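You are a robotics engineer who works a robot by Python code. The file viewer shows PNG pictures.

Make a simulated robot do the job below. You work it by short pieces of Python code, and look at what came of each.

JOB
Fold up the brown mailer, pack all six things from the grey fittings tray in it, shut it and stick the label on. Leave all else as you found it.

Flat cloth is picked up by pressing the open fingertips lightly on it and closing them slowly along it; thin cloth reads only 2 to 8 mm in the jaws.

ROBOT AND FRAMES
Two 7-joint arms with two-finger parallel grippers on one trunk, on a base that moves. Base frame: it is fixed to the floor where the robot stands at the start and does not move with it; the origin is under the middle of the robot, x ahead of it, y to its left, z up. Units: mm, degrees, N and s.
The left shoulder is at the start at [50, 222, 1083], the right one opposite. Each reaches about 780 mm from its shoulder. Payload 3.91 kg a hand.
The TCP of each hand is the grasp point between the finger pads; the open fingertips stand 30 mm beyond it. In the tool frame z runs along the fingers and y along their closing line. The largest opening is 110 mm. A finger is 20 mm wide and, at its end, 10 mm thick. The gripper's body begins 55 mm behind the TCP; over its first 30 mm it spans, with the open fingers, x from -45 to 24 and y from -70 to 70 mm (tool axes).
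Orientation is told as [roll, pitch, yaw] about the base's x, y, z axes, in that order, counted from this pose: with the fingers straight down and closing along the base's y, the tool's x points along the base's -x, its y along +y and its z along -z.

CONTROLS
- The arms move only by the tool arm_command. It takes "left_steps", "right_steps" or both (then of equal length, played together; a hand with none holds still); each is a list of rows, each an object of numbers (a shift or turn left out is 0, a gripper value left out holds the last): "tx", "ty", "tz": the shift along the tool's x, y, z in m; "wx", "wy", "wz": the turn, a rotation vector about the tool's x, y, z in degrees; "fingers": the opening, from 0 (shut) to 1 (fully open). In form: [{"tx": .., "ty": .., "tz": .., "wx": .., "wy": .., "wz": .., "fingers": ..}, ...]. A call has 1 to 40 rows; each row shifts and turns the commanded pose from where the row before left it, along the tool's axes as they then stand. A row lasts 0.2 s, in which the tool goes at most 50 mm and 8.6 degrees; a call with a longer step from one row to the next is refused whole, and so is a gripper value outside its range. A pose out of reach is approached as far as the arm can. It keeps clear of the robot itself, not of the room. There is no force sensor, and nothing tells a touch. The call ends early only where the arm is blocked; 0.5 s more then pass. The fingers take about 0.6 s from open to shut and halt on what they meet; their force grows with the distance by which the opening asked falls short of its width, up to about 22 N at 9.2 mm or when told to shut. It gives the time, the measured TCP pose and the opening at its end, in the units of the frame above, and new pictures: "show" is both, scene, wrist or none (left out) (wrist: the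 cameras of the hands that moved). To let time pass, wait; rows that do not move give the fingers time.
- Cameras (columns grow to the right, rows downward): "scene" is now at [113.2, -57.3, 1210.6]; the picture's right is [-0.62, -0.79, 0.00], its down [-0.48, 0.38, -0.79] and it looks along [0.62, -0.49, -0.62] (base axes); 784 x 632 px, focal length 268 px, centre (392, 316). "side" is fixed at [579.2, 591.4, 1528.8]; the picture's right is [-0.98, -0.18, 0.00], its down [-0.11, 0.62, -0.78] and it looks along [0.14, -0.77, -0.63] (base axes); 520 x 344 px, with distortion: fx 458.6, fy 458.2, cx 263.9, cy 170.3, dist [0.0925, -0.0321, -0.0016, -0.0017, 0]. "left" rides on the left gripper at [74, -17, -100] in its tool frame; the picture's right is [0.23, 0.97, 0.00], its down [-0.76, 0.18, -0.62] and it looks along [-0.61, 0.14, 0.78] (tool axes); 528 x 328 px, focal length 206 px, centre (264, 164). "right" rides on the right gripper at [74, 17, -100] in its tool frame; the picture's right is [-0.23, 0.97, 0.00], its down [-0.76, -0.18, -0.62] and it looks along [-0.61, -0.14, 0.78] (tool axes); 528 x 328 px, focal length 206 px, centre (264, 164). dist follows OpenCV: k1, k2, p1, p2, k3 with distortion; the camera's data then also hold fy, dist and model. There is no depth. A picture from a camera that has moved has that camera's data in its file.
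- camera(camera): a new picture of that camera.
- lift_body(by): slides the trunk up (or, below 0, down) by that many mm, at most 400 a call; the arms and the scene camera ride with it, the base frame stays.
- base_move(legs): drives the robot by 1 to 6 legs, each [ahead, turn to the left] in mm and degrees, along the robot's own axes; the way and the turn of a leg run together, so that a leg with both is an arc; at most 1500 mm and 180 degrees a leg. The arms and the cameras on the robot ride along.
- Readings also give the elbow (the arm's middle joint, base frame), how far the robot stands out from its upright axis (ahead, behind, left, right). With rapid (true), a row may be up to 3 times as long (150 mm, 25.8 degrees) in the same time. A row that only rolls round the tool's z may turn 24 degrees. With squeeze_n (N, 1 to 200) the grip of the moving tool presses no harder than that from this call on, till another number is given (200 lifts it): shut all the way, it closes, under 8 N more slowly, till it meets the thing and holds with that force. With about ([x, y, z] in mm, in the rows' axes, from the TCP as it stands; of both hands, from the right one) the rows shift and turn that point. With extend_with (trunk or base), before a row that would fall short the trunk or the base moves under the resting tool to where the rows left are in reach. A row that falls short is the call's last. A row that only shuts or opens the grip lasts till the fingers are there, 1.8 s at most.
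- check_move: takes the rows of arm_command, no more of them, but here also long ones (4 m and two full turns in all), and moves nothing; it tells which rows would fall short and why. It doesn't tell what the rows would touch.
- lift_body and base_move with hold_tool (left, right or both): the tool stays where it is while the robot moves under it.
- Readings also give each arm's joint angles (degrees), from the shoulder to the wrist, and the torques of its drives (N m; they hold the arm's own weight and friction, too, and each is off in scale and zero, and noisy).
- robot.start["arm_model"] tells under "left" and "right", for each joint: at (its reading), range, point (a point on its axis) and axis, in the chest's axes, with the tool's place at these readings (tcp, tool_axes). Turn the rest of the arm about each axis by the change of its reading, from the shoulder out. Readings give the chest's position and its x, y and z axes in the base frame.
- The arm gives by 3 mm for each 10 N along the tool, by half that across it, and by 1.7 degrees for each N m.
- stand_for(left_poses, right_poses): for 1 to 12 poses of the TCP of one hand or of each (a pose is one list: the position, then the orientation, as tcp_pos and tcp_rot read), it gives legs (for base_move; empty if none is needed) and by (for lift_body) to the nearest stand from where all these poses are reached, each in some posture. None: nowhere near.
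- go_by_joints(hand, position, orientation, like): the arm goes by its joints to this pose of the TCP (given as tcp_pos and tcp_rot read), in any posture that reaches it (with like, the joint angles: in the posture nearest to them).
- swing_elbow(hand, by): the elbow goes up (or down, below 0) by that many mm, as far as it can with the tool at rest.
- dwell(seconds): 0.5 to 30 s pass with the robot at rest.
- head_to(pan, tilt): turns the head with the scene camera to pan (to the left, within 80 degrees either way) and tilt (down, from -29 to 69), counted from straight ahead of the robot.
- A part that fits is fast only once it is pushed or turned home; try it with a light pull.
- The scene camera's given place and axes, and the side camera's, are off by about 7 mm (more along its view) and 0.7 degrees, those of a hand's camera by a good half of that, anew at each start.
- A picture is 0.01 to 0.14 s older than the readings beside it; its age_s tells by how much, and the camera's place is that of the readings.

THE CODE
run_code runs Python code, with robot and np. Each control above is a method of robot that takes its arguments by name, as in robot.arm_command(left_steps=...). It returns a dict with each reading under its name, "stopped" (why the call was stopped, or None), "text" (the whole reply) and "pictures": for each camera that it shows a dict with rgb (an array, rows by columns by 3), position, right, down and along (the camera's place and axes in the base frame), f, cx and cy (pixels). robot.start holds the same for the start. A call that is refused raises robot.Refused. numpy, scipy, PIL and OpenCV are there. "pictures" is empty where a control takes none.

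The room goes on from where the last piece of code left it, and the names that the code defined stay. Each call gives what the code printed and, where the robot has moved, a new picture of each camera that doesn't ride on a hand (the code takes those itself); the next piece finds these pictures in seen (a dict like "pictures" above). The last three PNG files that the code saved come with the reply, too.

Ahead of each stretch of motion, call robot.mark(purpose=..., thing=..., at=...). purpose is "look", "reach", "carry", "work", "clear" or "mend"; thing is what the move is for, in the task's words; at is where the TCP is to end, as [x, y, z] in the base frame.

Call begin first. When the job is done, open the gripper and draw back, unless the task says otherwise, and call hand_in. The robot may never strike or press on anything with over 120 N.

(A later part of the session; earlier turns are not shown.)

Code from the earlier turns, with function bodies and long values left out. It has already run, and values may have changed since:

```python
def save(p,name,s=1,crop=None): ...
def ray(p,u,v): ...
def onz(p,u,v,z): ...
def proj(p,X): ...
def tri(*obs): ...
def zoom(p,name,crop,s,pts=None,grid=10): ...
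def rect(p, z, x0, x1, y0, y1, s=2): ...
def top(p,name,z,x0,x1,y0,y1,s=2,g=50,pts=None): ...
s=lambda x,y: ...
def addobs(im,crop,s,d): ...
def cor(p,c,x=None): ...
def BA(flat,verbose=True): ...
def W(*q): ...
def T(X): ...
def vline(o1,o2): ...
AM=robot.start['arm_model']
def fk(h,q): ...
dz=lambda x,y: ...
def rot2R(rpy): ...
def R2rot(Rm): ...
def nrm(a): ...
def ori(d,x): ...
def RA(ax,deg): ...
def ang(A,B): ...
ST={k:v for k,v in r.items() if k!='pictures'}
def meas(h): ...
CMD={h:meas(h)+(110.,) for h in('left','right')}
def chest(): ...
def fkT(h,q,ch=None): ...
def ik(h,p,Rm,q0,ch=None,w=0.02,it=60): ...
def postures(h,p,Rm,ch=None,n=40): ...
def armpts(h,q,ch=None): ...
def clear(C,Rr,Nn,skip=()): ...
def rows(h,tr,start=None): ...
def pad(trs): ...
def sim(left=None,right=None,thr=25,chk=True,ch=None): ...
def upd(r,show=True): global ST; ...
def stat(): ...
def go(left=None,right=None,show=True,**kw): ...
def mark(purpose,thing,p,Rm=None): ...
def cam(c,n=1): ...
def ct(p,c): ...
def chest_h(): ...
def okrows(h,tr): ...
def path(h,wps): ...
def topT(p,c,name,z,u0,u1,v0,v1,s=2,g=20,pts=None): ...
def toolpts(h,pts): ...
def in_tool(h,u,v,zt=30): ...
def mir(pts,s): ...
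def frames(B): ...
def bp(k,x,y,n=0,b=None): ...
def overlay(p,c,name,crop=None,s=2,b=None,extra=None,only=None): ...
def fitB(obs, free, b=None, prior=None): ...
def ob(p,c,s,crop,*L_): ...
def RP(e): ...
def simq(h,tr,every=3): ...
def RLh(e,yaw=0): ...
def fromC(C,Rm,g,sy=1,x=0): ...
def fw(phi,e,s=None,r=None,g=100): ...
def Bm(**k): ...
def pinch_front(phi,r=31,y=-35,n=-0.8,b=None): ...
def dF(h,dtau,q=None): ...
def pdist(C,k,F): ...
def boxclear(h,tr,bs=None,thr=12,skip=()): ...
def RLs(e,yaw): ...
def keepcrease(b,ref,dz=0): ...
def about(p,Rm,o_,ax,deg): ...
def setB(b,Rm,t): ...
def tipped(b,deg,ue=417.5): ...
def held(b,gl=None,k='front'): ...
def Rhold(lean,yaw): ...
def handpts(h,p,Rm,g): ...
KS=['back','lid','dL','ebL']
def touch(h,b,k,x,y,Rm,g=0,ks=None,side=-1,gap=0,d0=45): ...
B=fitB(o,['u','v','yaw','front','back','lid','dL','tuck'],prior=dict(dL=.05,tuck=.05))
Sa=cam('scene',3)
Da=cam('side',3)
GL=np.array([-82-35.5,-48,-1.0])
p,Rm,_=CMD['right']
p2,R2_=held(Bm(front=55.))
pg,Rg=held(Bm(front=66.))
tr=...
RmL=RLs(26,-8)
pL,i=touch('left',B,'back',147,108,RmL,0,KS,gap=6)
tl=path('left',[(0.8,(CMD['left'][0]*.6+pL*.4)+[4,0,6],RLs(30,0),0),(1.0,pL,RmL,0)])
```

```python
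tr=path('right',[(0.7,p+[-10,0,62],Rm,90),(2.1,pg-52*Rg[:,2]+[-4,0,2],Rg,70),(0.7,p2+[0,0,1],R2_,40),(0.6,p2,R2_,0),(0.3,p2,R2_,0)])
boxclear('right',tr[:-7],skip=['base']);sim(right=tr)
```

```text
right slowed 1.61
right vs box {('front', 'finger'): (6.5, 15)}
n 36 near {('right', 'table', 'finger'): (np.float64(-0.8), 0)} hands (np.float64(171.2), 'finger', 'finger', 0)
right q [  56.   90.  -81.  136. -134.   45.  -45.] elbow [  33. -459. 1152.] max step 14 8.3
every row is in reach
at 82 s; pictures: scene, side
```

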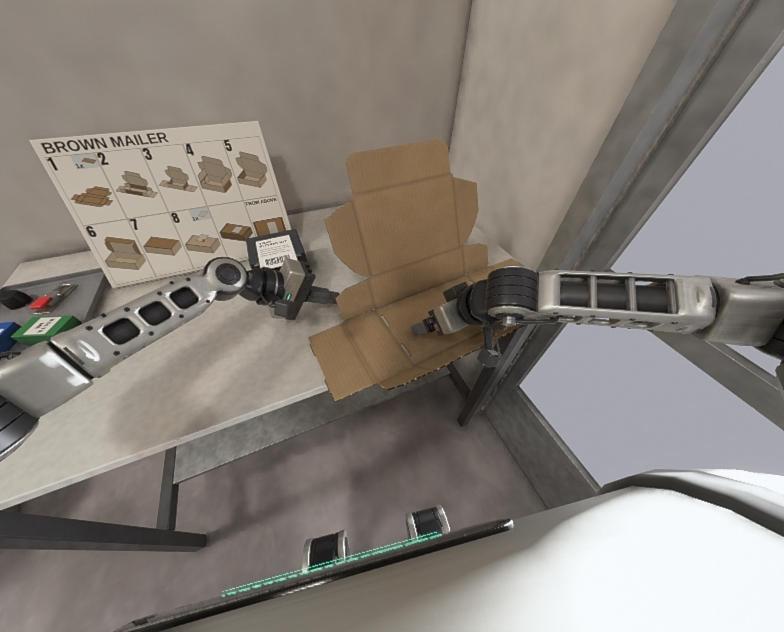

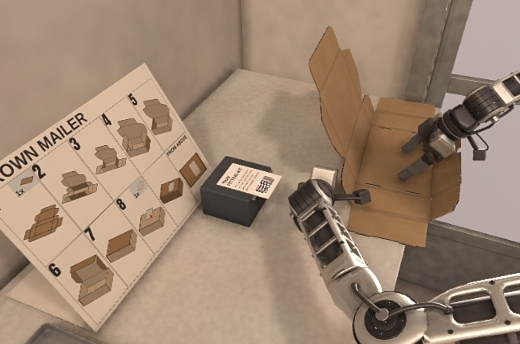

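```python
mark('reach','brown mailer: front wall',tr)
go(right=tr)
B['front']=55.
Sa=cam('scene',3);Da=cam('side',3)
overlay(Da,'side','b.png',(240,0,520,280),4)
overlay(Sa,'scene','c.png',(280,120,610,420),4)
Bf={**B,'lid':0.,'dL':6.,'tuck':0.}
seq=[(1.2,70,88,'back',147,112,26,-8),(0.7,95,85,'back',145,88,31,-16),(0.9,120,62,'back',144,62,40,-16),(0.9,145,38,'back',144,35,52,-10),(1.0,169,20,'back',145,15,62,-4)]
wl=[];wr=[]
for dt,phi,fe,k,x,y,e,yw in seq:
    b={**Bf,'back':phi,'front':fe};Rm=RLs(e,yw);p,i=touch('left',b,k,x,y,Rm,0,KS);print(phi,p.round(0),i);wl.append((dt,p,Rm,0));wr.append((dt,*held(b),0))
    boxclear('left',[(p,Rm,0)],b,thr=8);boxclear('right',[(*held(b),3)],b,skip=['front'],thr=8)
tl=path('left',wl);tr=path('right',wr);simq('left',tl,4);simq('right',tr,4);sim(tl,tr)
```

```text
left tip [602.9 -37.8 869. ] off [ 1.9 -0.5  1.2] rot [0.2 0.  0.1] g 0.0 q [ 58.  32. -71.  78. 104. -41.  38.] elb [ 409.  367. 1026.] tq [14.96, 0.99, 5.5, 2.85, 0.45, 0.43, 0.08]
right tip [ 386.4 -294.5  883. ] off [-0.3 -0.4  1.4] rot [-0.1 -0.1  0. ] g 2.8 q [  53.   90.  -78.  136. -134.   45.  -45.] elb [  33. -460. 1152.] tq [4.64, 4.78, 4.16, 1.59, -0.2, -0.41, 0.03]
t 89.7 chest [  67.   65. 1160.]
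70 [ 590. -113.  909.] (12, 'back')
left vs box {('back', 'finger'): (2.7, 0), ('lid', 'finger'): (3.5, 0), ('ebL', 'finger'): (4.4, 0), ('dL', 'finger'): (3.6, 0), ('dL', 'body'): (-5.2, 0)}
right vs box {}
95 [ 563. -140.  917.] (10, 'back')
left vs box {('back', 'finger'): (2.6, 0), ('lid', 'finger'): (3.3, 0)}
right vs box {}
120 [ 538. -168.  912.] (8, 'back')
left vs box {('back', 'finger'): (2.9, 0), ('lid', 'finger'): (5.2, 0), ('dL', 'cam'): (5.6, 0)}
right vs box {}
145 [ 517. -198.  896.] (7, 'back')
left vs box {('back', 'finger'): (2.5, 0), ('lid', 'finger'): (6.5, 0)}
right vs box {}
169 [ 504. -219.  871.] (5, 'back')
left vs box {('back', 'finger'): (2.8, 0), ('lid', 'finger'): (5.1, 0)}
right vs box {('lid', 'finger'): (4.3, 0), ('tuck', 'finger'): (-4.2, 0), ('tuck', 'body'): (-2.1, 0)}
0 [601. -45. 872.] [ 57.  31. -70.  77. 106. -42.  36.] elb [ 409.  362. 1022.] 0.0
4 [ 593. -100.  904.] [ 59.  20. -66.  67. 114. -49.  24.] elb [ 419.  310. 1018.] 0.0
8 [ 568. -135.  916.] [ 64.  13. -67.  60. 114. -58.  21.] elb [ 431.  268. 1036.] 0.0
12 [ 544. -160.  914.] [ 68.  10. -74.  63. 108. -56.  31.] elb [ 437.  251. 1053.] 0.0
16 [ 524. -186.  903.] [ 73.   5. -82.  65.  99. -54.  48.] elb [ 441.  223. 1077.] 0.0
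20 [ 510. -209.  884.] [ 78.  -3. -89.  62.  92. -55.  64.] elb [ 436.  183. 1096.] 0.0
23 [ 504. -219.  871.] [ 79.  -8. -92.  57.  90. -57.  70.] elb [ 428.  158. 1101.] 0.0
0 [ 389. -294.  882.] [  55.   87.  -76.  134. -126.   51.  -49.] elb [  44. -459. 1144.] 0.0
4 [ 404. -292.  888.] [  66.   67.  -72.  116. -102.   86.  -59.] elb [ 143. -448. 1110.] 0.0
8 [ 404. -292.  888.] [  66.   67.  -72.  116. -102.   87.  -60.] elb [ 145. -448. 1110.] 0.0
12 [ 394. -293.  886.] [  59.   80.  -72.  129. -114.   66.  -55.] elb [  79. -459. 1128.] 0.0
16 [ 383. -294.  878.] [  48.   94.  -81.  138. -153.   35.  -32.] elb [  17. -456. 1161.] 0.0
20 [ 376. -295.  869.] [ 123.  122. -147.  136. -164.   20.  -51.] elb [ -90. -394. 1064.] 104.8
23 [ 374. -295.  864.] [ 125.  134. -147.  134. -164.    9.  -65.] elb [-120. -351. 1032.] 137.2
n 24 near {('left', 'table', 'finger'): (np.float64(15.9), 0), ('left', 'table', 'body'): (np.float64(13.4), 0), ('right', 'IK'): (137, 23)} hands (np.float64(136.5), 'finger', 'finger', 23)
left q [ 79.  -8. -92.  57.  90. -57.  70.] elbow [ 428.  158. 1101.] max step 17 3.2
right q [ 125.  134. -147.  134. -164.    9.  -65.] elbow [-120. -351. 1032.] max step 8 7.4
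right hand would fall short: row 19, 20, 21, 22, 23 (row 19: joint 3, 5 at its end (1 is at the shoulder); short by 4.0 mm and 2.0 degrees; another posture of the arm reaches the last pose; with extend_with the robot looks for a place from which the rows are in reach)
at 90 s; pictures: scene, side, b.png, c.png
```

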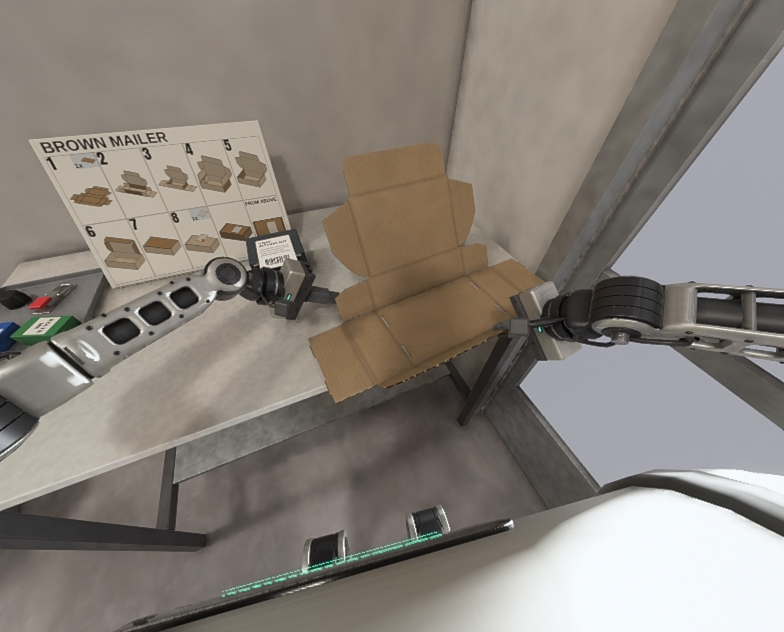

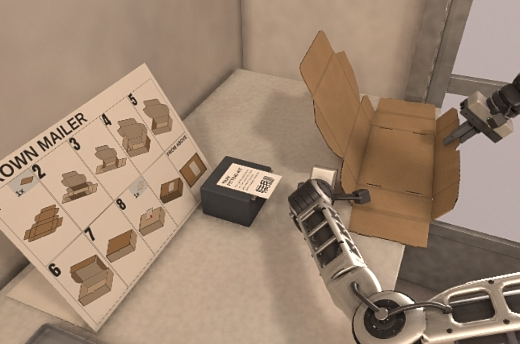

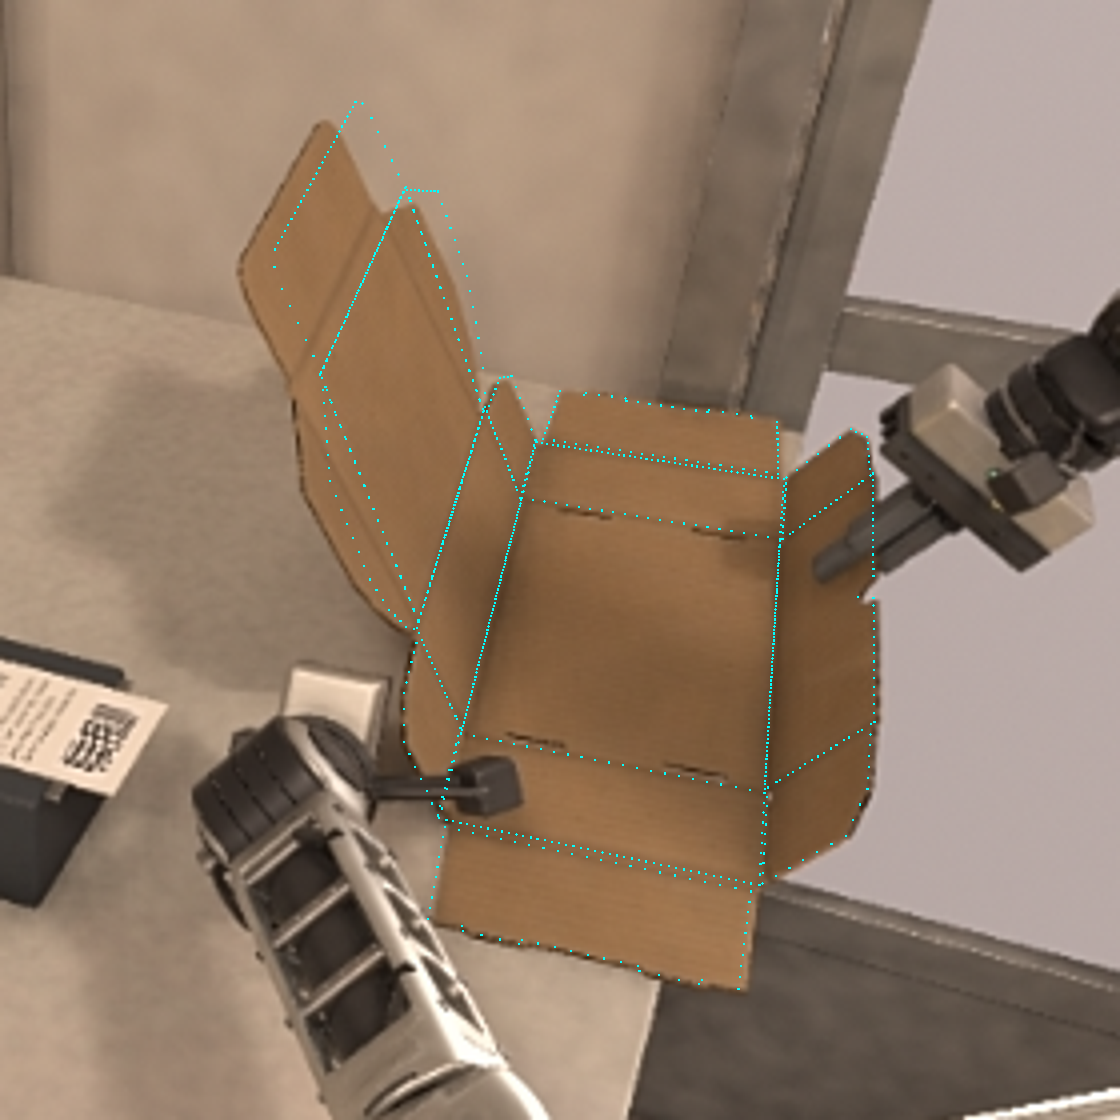

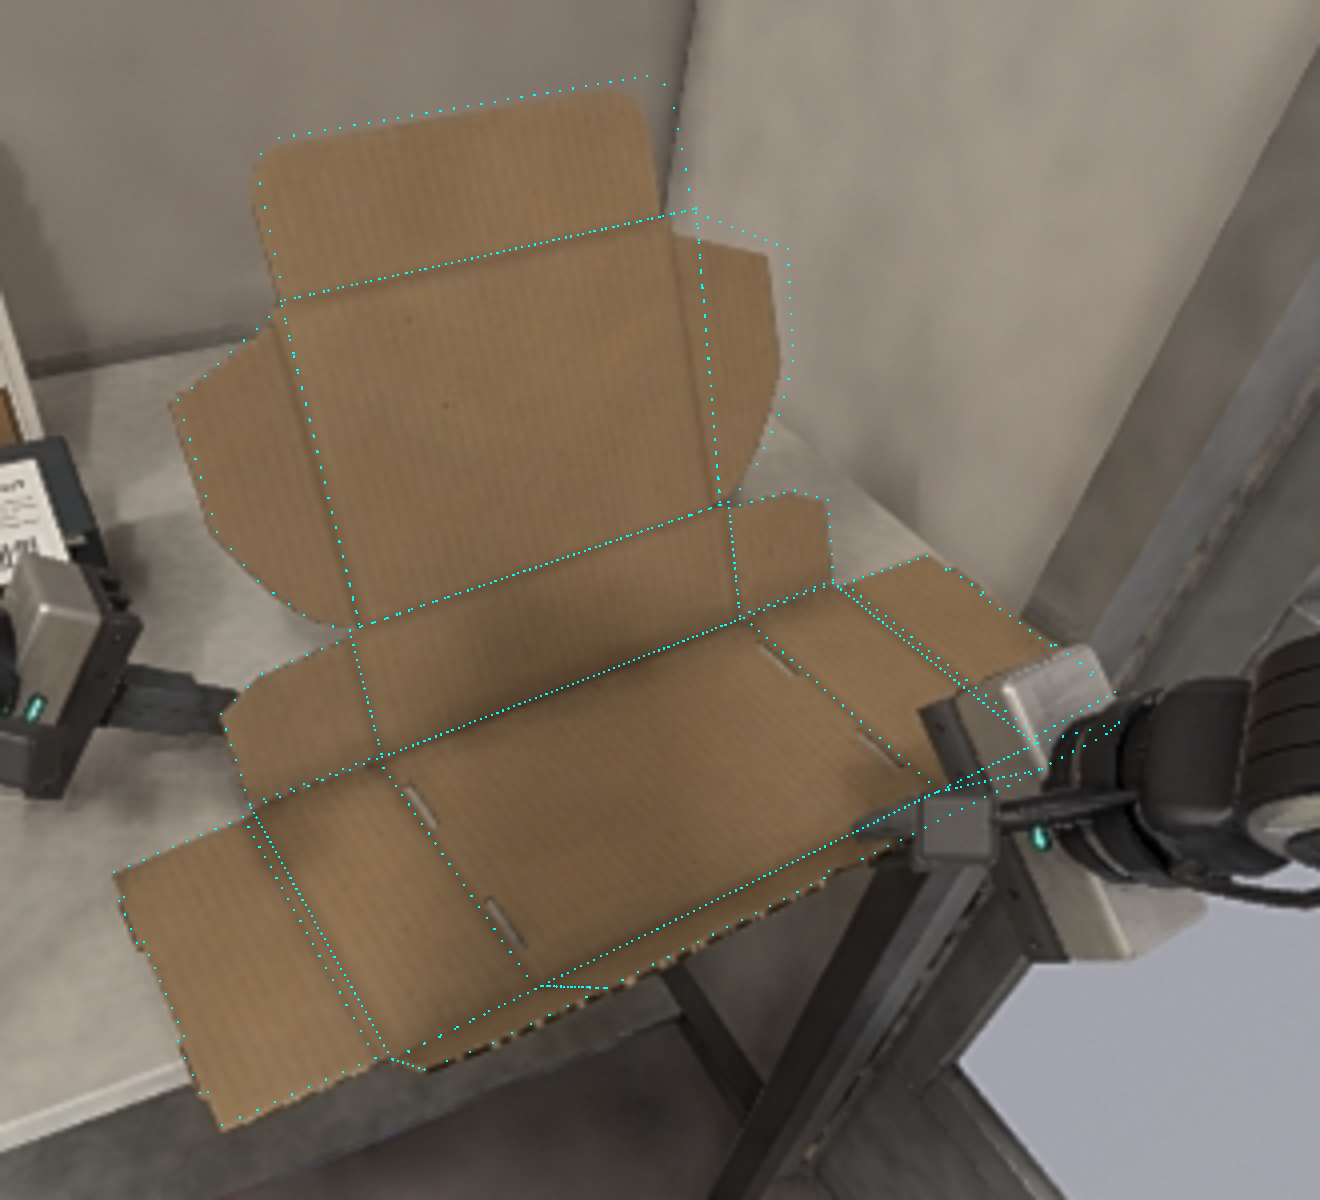

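```python
o=ob(Sa,'scene',4,(280,120),(222,1132,'inL',-75,278),(112,874,'inL',75,278),(425,1070,'efL',-136,202),(767,256,'dR',284,-180),(169,404,'dL',284,180),(353,630,'back',155.5,120),(221,714,'ebL',136,202),(277,303,'lid',314,119))
o+=ob(Da,'side',4,(240,0),(748,991,'inL',-75,278),(413,202,'dR',284,-180),(323,121,'tuck',376,-104),(852,835,'efL',-136,202),(560,391,'inR',75,-278),(854,429,'efR',-136,-202))
B=fitB(o,['u','v','yaw','front','back','lid','dL','tuck'],prior=dict(dL=.05,tuck=.05))
Bf={**B,'lid':0.,'dL':6.,'tuck':0.}
Rw,tw=frames(Bf)['front'];print(Rw.T@(CMD['right'][0]-tw),GL)
Bh={**Bf,'u':484.5,'v':-236.,'yaw':5.8}
seq=[(1.2,68,88,'back',147,116,24,-8),(0.7,95,85,'back',145,88,31,-16),(0.9,120,64,'back',144,62,40,-16),(0.9,146,42,'back',144,35,52,-10)]
wl=[];wr=[]
for dt,phi,fe,k,x,y,e,yw in seq:
    b={**Bf,'back':phi,'front':fe};Rm=RLs(e,yw);p,i=touch('left',b,k,x,y,Rm,0,KS);wl.append((dt,p,Rm,0));wr.append((dt,*held({**Bh,'front':fe}),0))
    boxclear('right',[(*held(b),3)],b,skip=['front'],thr=8)
tl=path('left',wl);tr=path('right',wr);sim(tl,tr)
```

```text
{'u': 482.2, 'v': -236.0, 'yaw': 5.8, 'front': 56.4, 'back': 56.1, 'lid': 5.2, 'dL': 5.6, 'tuck': -6.6} res [0.5 0.7 0.5 0.2 0.  0.3 0.5 1.9 0.9 0.6 0.2 0.6 0.7 0.4]
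[-116.21  -48.14   -0.  ] [-117.5  -48.    -1. ]
right vs box {}
right vs box {}
right vs box {}
right vs box {('tuck', 'body'): (0.2, 0)}
n 19 near {('left', 'table', 'finger'): (np.float64(15.6), 0), ('left', 'table', 'body'): (np.float64(12.5), 0)} hands (np.float64(144.5), 'cam', 'cam', 18)
left q [ 76.   2. -86.  65.  95. -54.  58.] elbow [ 441.  207. 1088.] max step 15 3.7
right q [  98.   97. -134.  138. -164.   32.  -28.] elbow [  -5. -450. 1143.] max step 8 7.4
every row is in reach
at 90 s; pictures: scene, side
```

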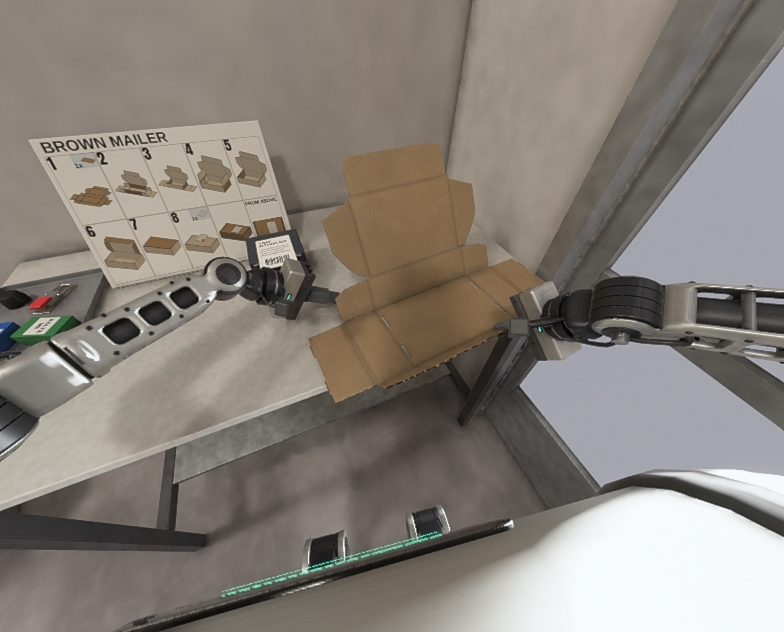

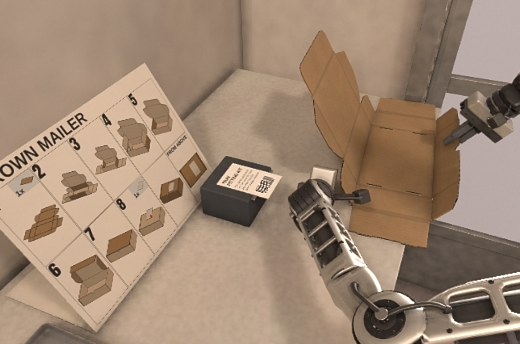

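```python
def swingsim(h,dz,q0=None,pose=None):
    q=np.array(ST[h+'_joint angles'] if q0 is None else q0,float);p,Rm=pose or CMD[h][:2];z0=fkT(h,q)[2][3][2];lo,hi=np.array(AM[h]['range']).T
    for i in range(400):
        pp,RR,pts,ax=fkT(h,q);J=np.concatenate([np.cross(ax,pp-pts),200*ax],1).T;n=np.linalg.svd(J)[2][-1]
        s=np.sign((fkT(h,q+n)[2][3][2]-pts[3][2])*dz);qn,e=ik(h,p,Rm,q+s*n*1.5)
        if (qn<lo+2).any() or (qn>hi-2).any():break
        q=qn
        if abs(fkT(h,q)[2][3][2]-z0)>=abs(dz):break
    return q
qd=swingsim('right',-170);print(qd.round(0),fkT('right',qd)[2][3].round(0))
seq=[(1.2,68,85,'back',147,116,24,-8),(0.7,95,82,'back',145,88,31,-16),(0.9,120,62,'back',144,62,40,-16),(0.9,145,38,'back',144,35,52,-10),(1.0,168,20,'back',145,18,62,-4)]
wl=[];wr=[]
for dt,phi,fe,k,x,y,e,yw in seq:
    b={**Bf,'back':phi,'front':fe};Rm=RLs(e,yw);p,i=touch('left',b,k,x,y,Rm,0,KS);wl.append((dt,p,Rm,0));wr.append((dt,*held({**Bh,'front':fe}),0))
tl=path('left',wl);tr=path('right',wr)
sv=ST['right_joint angles'];ST['right_joint angles']=qd;simq('right',tr,3);ST['right_joint angles']=sv
```

```text
[ 120.   90. -145.  136. -133.   45.  -45.] [  32. -458. 1151.]
0 [ 389. -294.  882.] [ 122.   86. -144.  135. -127.   48.  -46.] elb [  50. -460. 1162.] 0.0
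3 [ 400. -293.  887.] [ 125.   65. -143.  122.  -97.   55.  -53.] elb [ 138. -447. 1223.] 0.0
6 [ 404. -292.  888.] [ 124.   59. -142.  117.  -87.   58.  -57.] elb [ 168. -435. 1238.] 0.0
9 [ 402. -293.  888.] [ 124.   62. -143.  120.  -92.   57.  -55.] elb [ 154. -441. 1231.] 0.0
12 [ 394. -293.  885.] [ 125.   75. -144.  129. -112.   52.  -48.] elb [  96. -458. 1195.] 0.0
15 [ 386. -294.  881.] [ 120.   92. -145.  137. -137.   44.  -44.] elb [  24. -457. 1146.] 0.0
18 [ 379. -295.  874.] [ 113.  103. -147.  137. -164.   28.  -32.] elb [ -29. -441. 1121.] 20.6
21 [ 375. -295.  867.] [ 125.  129. -147.  135. -164.   15.  -59.] elb [-107. -371. 1045.] 122.5
23 [ 374. -295.  864.] [ 125.  134. -147.  134. -164.    9.  -64.] elb [-120. -352. 1032.] 137.1
at 90 s; pictures: none, as the robot has not moved
```

```python
q=np.array(ST['right_joint angles'])
for p,Rm,g in tr[:6]:q,e=ik('right',p,Rm,q)
print(q.round(0),fkT('right',q)[2][3].round(0))
for dz in(-90,-130):
    qd=swingsim('right',dz,q,tr[5][:2]);print(qd.round(0),fkT('right',qd)[2][3].round(0))
    ST['right_joint angles']=qd;simq('right',tr[6:],3);ST['right_joint angles']=sv
```

```text
[  66.   67.  -72.  116. -103.   86.  -59.] [ 141. -449. 1111.]
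[  34.   55.  -31.  116. -115.  104.  -66.] [ 139. -418. 1021.]
0 [ 404. -292.  888.] [  34.   55.  -31.  117. -115.  104.  -66.] elb [ 138. -419. 1021.] 0.0
3 [ 402. -293.  888.] [  30.   57.  -29.  120. -116.  100.  -65.] elb [ 124. -423. 1023.] 0.0
6 [ 394. -293.  885.] [  14.   68.  -20.  129. -119.   80.  -63.] elb [  64. -440. 1050.] 0.0
9 [ 386. -294.  881.] [ -32.   82.    9.  137. -134.   49.  -51.] elb [  11. -451. 1115.] 0.0
12 [ 379. -295.  874.] [ -46.   60.   17.  137. -149.   35.  -63.] elb [ -67. -401. 1046.] 0.0
15 [ 375. -295.  867.] [ -49.   48.   15.  132. -157.   16.  -69.] elb [-103. -359. 1019.] 0.0
17 [ 374. -295.  864.] [ -49.   45.   13.  130. -158.    9.  -72.] elb [-110. -346. 1011.] 0.0
[  28.   47.  -20.  116. -122.  113.  -71.] [ 143. -393.  983.]
0 [ 404. -292.  888.] [  27.   47.  -20.  117. -122.  113.  -71.] elb [ 143. -392.  982.] 0.0
3 [ 402. -293.  888.] [  23.   46.  -16.  120. -124.  111.  -72.] elb [ 130. -390.  975.] 0.0
6 [ 394. -293.  885.] [   6.   46.   -2.  129. -129.   99.  -76.] elb [  71. -382.  957.] 0.0
9 [ 386. -294.  881.] [ -16.   42.   13.  137. -135.   78.  -83.] elb [  -8. -355.  946.] 0.0
12 [ 379. -295.  874.] [ -33.   32.   20.  137. -135.   54.  -96.] elb [ -75. -301.  940.] 0.0
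15 [ 375. -295.  867.] [ -42.   29.   20.  132. -126.   30. -112.] elb [-110. -278.  954.] 0.0
17 [ 374. -295.  864.] [ -44.   31.   18.  130. -119.   20. -118.] elb [-117. -286.  966.] 0.0
at 90 s; pictures: none, as the robot has not moved
```

```python
tl1=path('left',[(0.6,(CMD['left'][0]*.6+wl[0][1]*.4)+[6,0,2],RLs(29,0),0),(0.9,)+wl[0][1:]]);tr1=path('right',wr[:1])
boxclear('left',tl1,Bm(back=62.))
mark('work','brown mailer: back wall',tl1)
go(tl1,tr1)
r=robot.swing_elbow(hand='right',by=-125);upd(r)
tl=path('left',wl[1:]);tr=path('right',wr[1:]);simq('right',tr,3);sim(tl,tr)
```

```text
left vs box {('ebL', 'finger'): (-1.5, 6), ('dL', 'body'): (-9.5, 6), ('back', 'finger'): (-4.7, 7), ('lid', 'finger'): (-1.4, 7), ('dL', 'finger'): (-4.0, 7)}
left tip [ 591.1 -106.1  907.7] off [ 2.   2.4 -0.3] rot [-0.1 -0.1  0.1] g 0.0 q [ 58.  18. -64.  63. 117. -52.  18.] elb [ 418.  299. 1013.] tq [15.75, -2.56, 4.53, 4.27, 1.02, 0.05, 0.05]
right tip [ 403.  -294.3  887.2] off [-0.7 -1.8 -1.1] rot [-0.1  0.5 -0.8] g 2.8 q [  69.   67.  -76.  116. -102.   85.  -58.] elb [ 143. -448. 1115.] tq [8.68, 0.23, 4.95, 2.21, 0.41, -0.62, -0.47]
t 91.6 chest [  67.   64. 1159.]
left tip [ 592.1 -107.9  908.6] off [3.  0.6 0.6] rot [-0.4 -0.4 -0. ] g 0.0 q [ 58.  18. -64.  63. 117. -52.  18.] elb [ 420.  299. 1017.] tq [15.03, -2.57, 4.18, 4.44, 1.0, 0.08, 0.04]
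right tip [ 404.6 -292.8  887.8] off [ 0.9 -0.3 -0.5] rot [-0.1  0.3 -0.9] g 3.1 q [  30.   49.  -24.  116. -120.  110.  -68.] elb [ 142. -400.  994.] tq [7.69, 3.46, 3.39, 3.09, 0.63, -0.46, -0.46]
t 93.2 chest [  66.   64. 1160.]
0 [ 404. -292.  888.] [  29.   49.  -23.  117. -120.  110.  -69.] elb [ 140. -403.  995.] 0.0
3 [ 401. -293.  888.] [  25.   50.  -20.  120. -121.  107.  -69.] elb [ 126. -404.  992.] 0.0
6 [ 394. -293.  885.] [   7.   56.   -7.  129. -125.   91.  -70.] elb [  63. -411.  993.] 0.0
9 [ 386. -294.  881.] [ -20.   54.   10.  137. -133.   69.  -74.] elb [ -15. -393.  990.] 0.0
12 [ 379. -295.  874.] [ -37.   43.   18.  137. -138.   46.  -86.] elb [ -80. -344.  977.] 0.0
15 [ 375. -295.  867.] [ -45.   38.   17.  132. -136.   22.  -96.] elb [-111. -320.  984.] 0.0
17 [ 374. -295.  864.] [ -47.   39.   15.  130. -134.   13.  -99.] elb [-116. -322.  990.] 0.0
n 18 near {('left', 'table', 'finger'): (np.float64(19.5), 17)} hands (np.float64(136.0), 'finger', 'finger', 17)
left q [ 79.  -7. -93.  59.  90. -57.  71.] elbow [ 430.  162. 1103.] max step 15 3.6
right q [ -47.   39.   15.  130. -134.   13.  -99.] elbow [-116. -322.  990.] max step 6 5.6
every row is in reach
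at 93 s; pictures: scene, side
```

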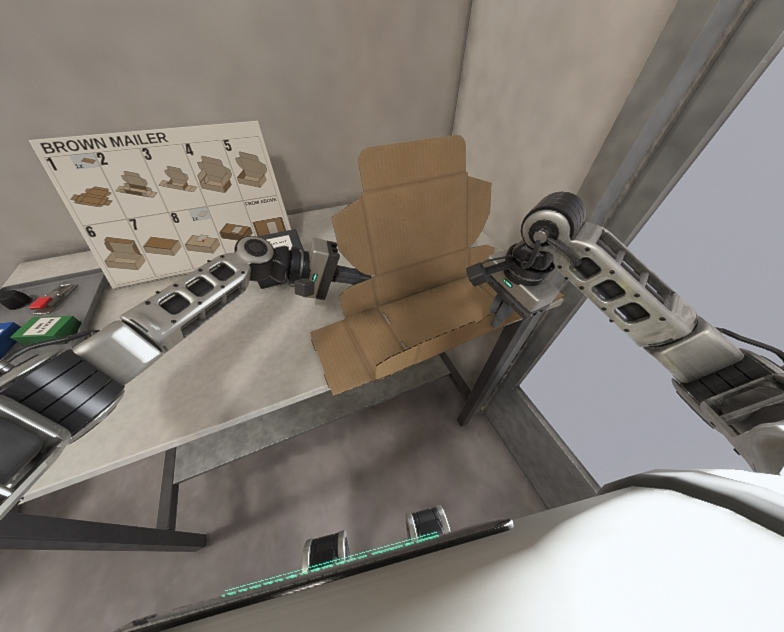

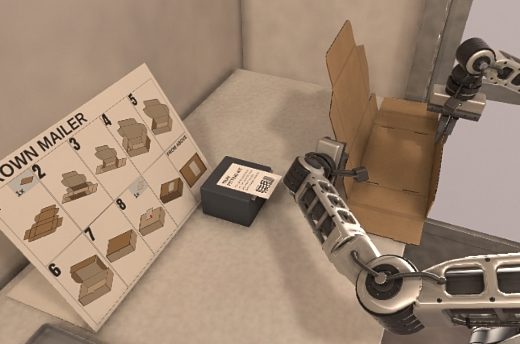

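```python
B={**B,'front':85.,'back':72.}
Sa=cam('scene',3);Da=cam('side',3);La=cam('left')
overlay(La,'left','a.png',None,2.5)
overlay(Da,'side','b.png',(240,0,520,280),4)
overlay(Sa,'scene','c.png',(280,120,610,420),4)
```

```text
at 93 s; pictures: a.png, b.png, c.png
```

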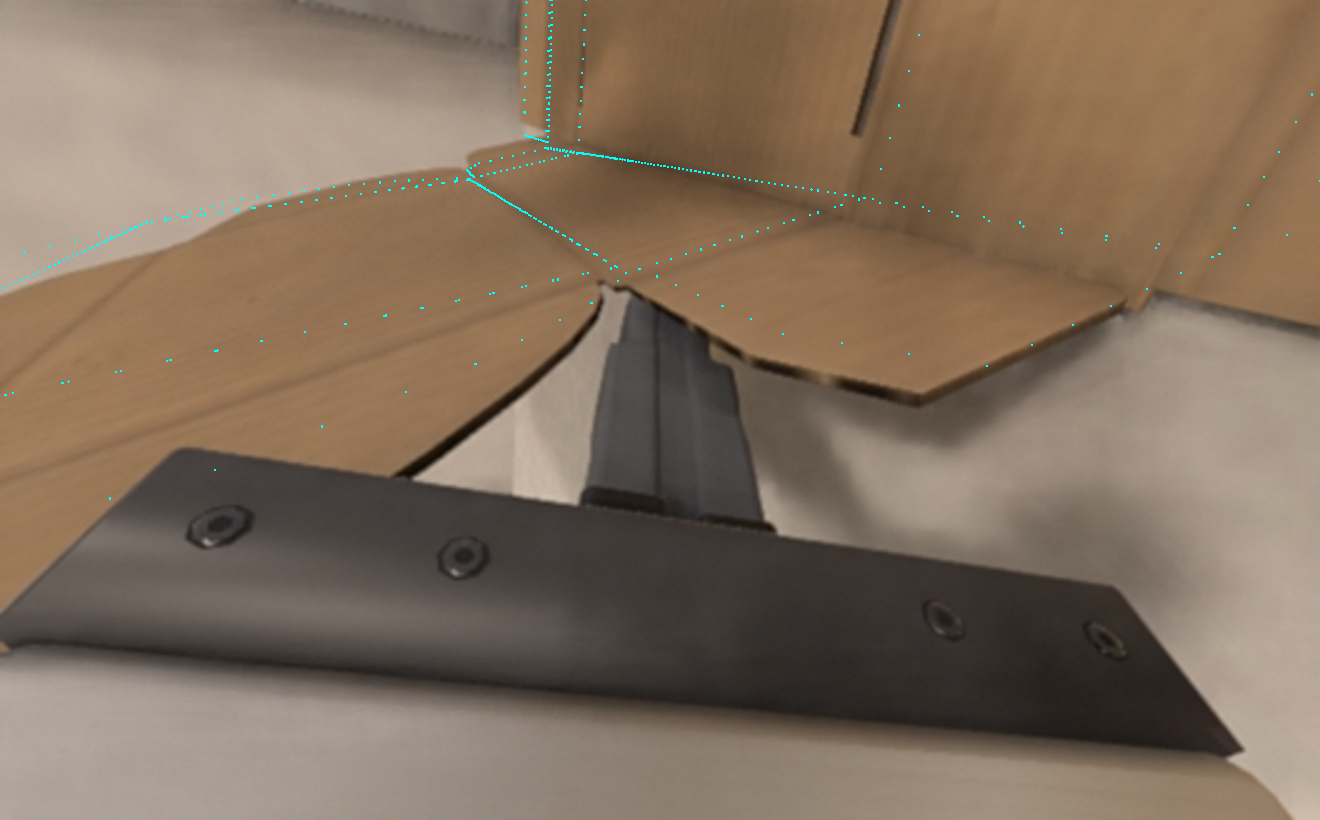

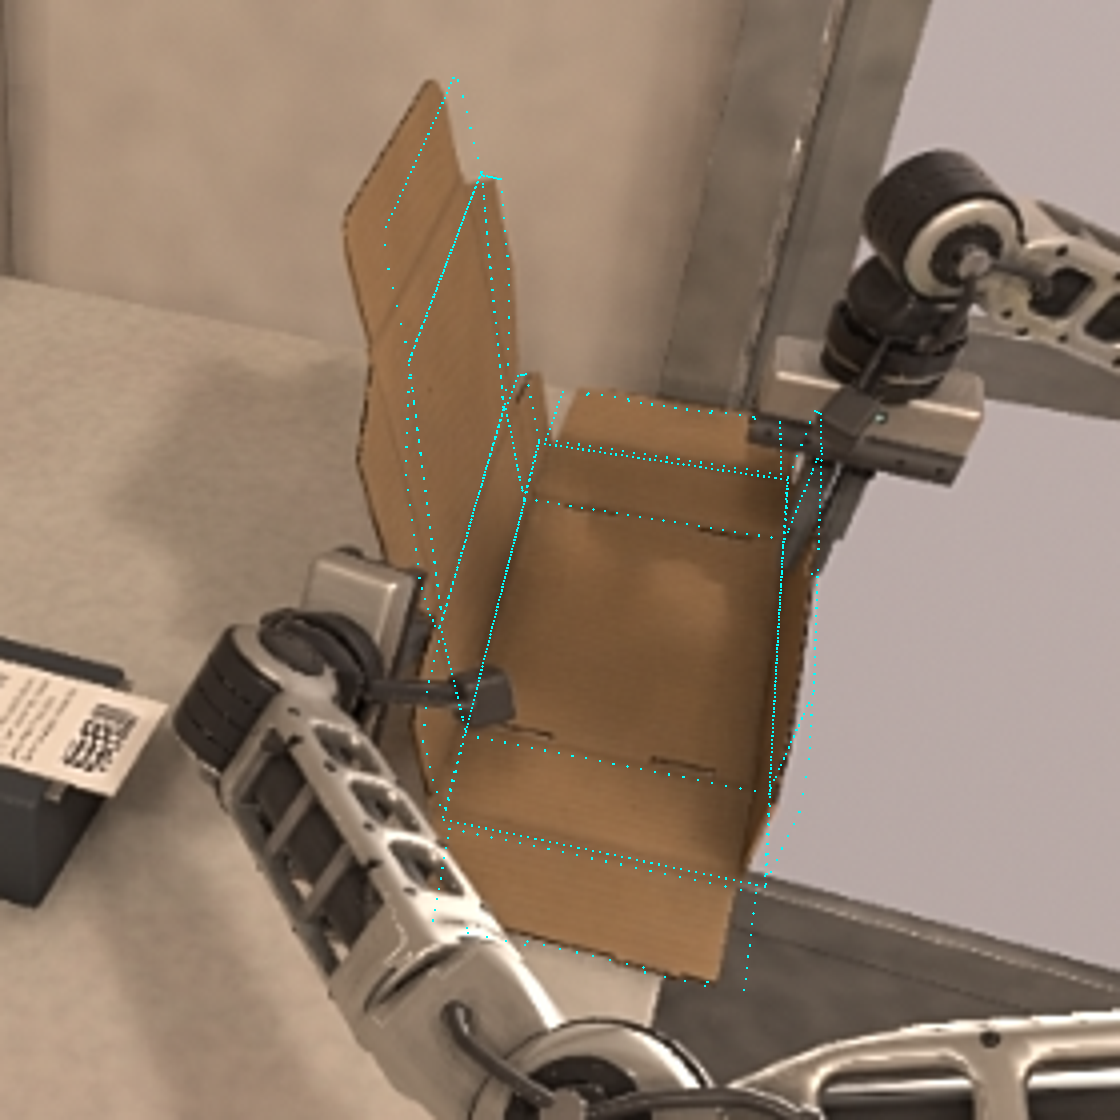

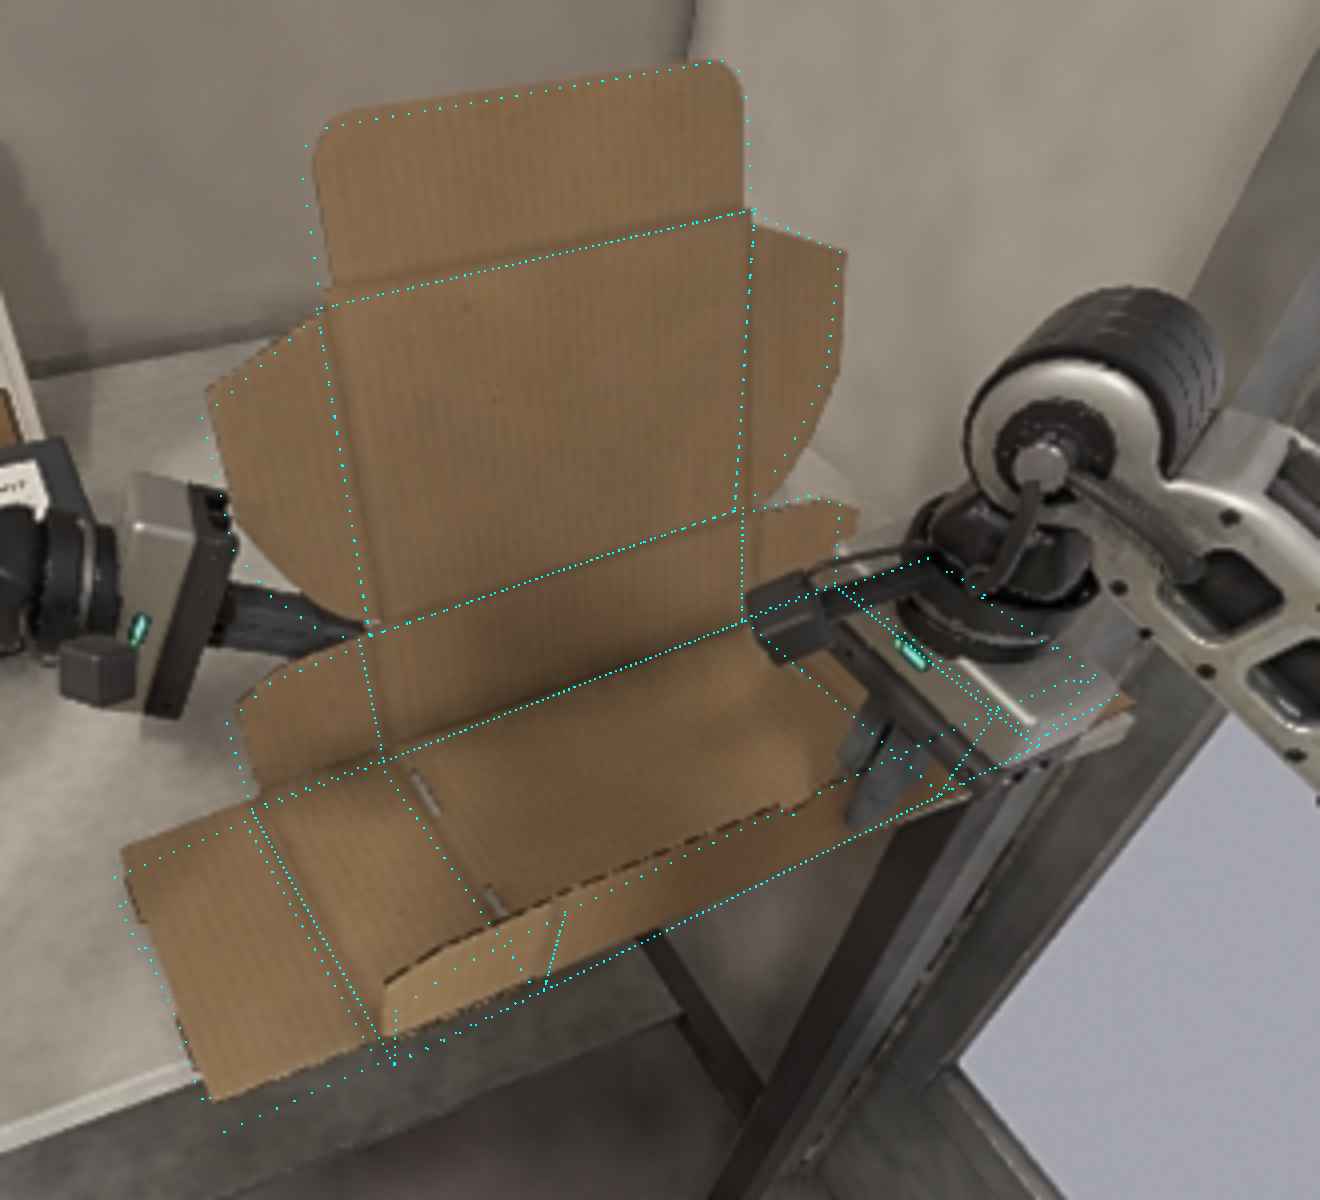

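```python
Bf={**Bf,'u':484.,'v':-236.,'yaw':5.}
seq=[(0.8,90,85,'back',143,121,24,-13),(0.6,104,76,'back',144,100,30,-18),(0.7,122,61,'back',144,66,40,-16),(0.9,145,38,'back',144,35,52,-10),(1.0,168,20,'back',145,18,62,-4)]
wl=[];wr=[]
for dt,phi,fe,k,x,y,e,yw in seq:
    b={**Bf,'back':phi,'front':fe};Rm=RLs(e,yw);p,i=touch('left',b,k,x,y,Rm,0,KS);wl.append((dt,p,Rm,0));wr.append((dt,*held({**Bh,'front':fe}),0))
tl=path('left',wl[:3]);tr=path('right',wr[:3])
ts=np.cumsum([0]+[s[0] for s in seq[:3]]);phis=np.interp(np.linspace(0,ts[-1],len(tl)+1)[1:],ts,[72]+[s[1] for s in seq[:3]])
for i in range(0,len(tl),2):boxclear('left',[tl[i]],{**Bf,'back':phis[i]},thr=8)
sim(tl,tr)
```

```text
left vs box {('back', 'finger'): (5.7, 0), ('lid', 'finger'): (7.8, 0), ('ebL', 'finger'): (6.1, 0), ('dL', 'body'): (-6.7, 0)}
left vs box {('back', 'finger'): (3.5, 0), ('lid', 'finger'): (6.7, 0), ('ebL', 'finger'): (3.5, 0), ('dL', 'finger'): (7.5, 0), ('dL', 'body'): (6.0, 0)}
left vs box {('back', 'finger'): (2.7, 0), ('lid', 'finger'): (5.3, 0), ('ebL', 'finger'): (3.0, 0), ('dL', 'finger'): (6.1, 0)}
left vs box {('back', 'finger'): (2.8, 0), ('lid', 'finger'): (3.9, 0)}
left vs box {('back', 'finger'): (1.0, 0), ('lid', 'finger'): (2.8, 0), ('dL', 'cam'): (7.6, 0)}
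left vs box {('back', 'finger'): (2.9, 0), ('lid', 'finger'): (5.5, 0)}
n 11 near {} hands (np.float64(170.6), 'cam', 'cam', 10)
left q [ 69.   9. -76.  64. 106. -55.  35.] elbow [ 438.  247. 1060.] max step 14 3.5
right q [  -6.   56.    1.  134. -128.   81.  -71.] elbow [  27. -407.  994.] max step 6 5.1
every row is in reach
at 93 s; pictures: scene, side
```

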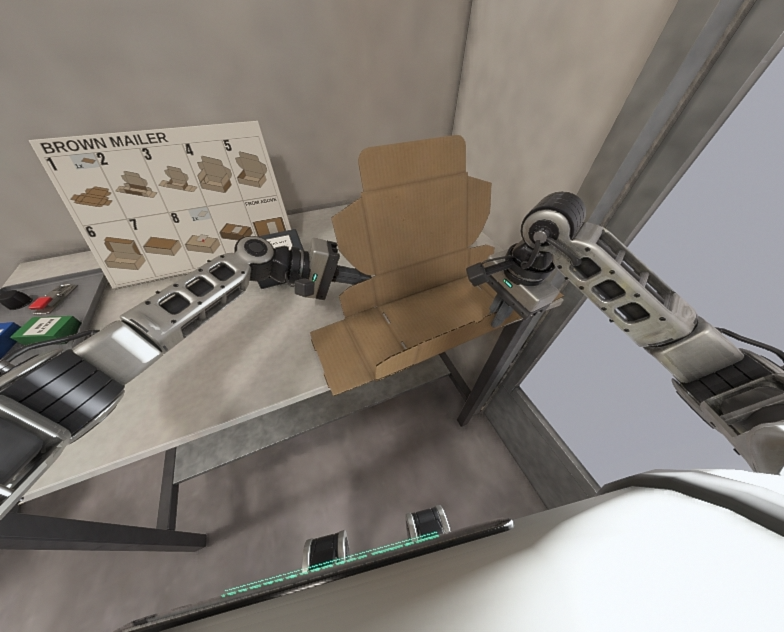

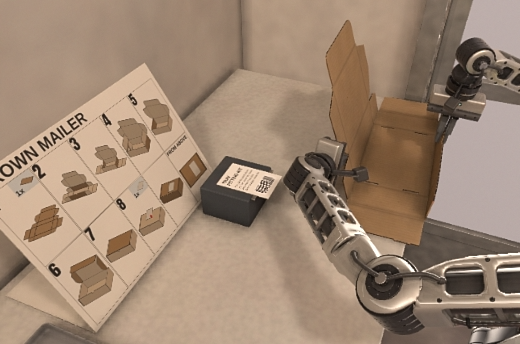

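```python
mark('work','brown mailer: back wall',tl)
go(tl,tr)
B={**Bf,'front':61.,'back':122.}
Sa=cam('scene',3);Da=cam('side',3);La=cam('left')
overlay(La,'left','a.png',None,2.5)
overlay(Da,'side','b.png',(240,0,520,280),4)
overlay(Sa,'scene','c.png',(280,150,610,450),4)
```

```text
left tip [ 538.2 -166.2  911.9] off [ 2.6 -1.   1. ] rot [ 0.1 -0.1 -0.1] g 0.0 q [ 70.   9. -77.  64. 107. -55.  35.] elb [ 437.  245. 1060.] tq [14.73, -2.7, 4.96, 2.93, 0.84, 0.23, 0.0]
right tip [ 390.9 -294.3  883.5] off [ 1.1 -0.4 -0. ] rot [-0.1  0.1 -0. ] g 2.9 q [  -5.   66.   -4.  134. -126.   74.  -65.] elb [  27. -428. 1034.] tq [5.98, 6.2, 4.16, 3.34, -0.16, -0.99, 0.06]
t 96.1 chest [  65.   64. 1159.]
at 96 s; pictures: scene, side, a.png, b.png, c.png
```

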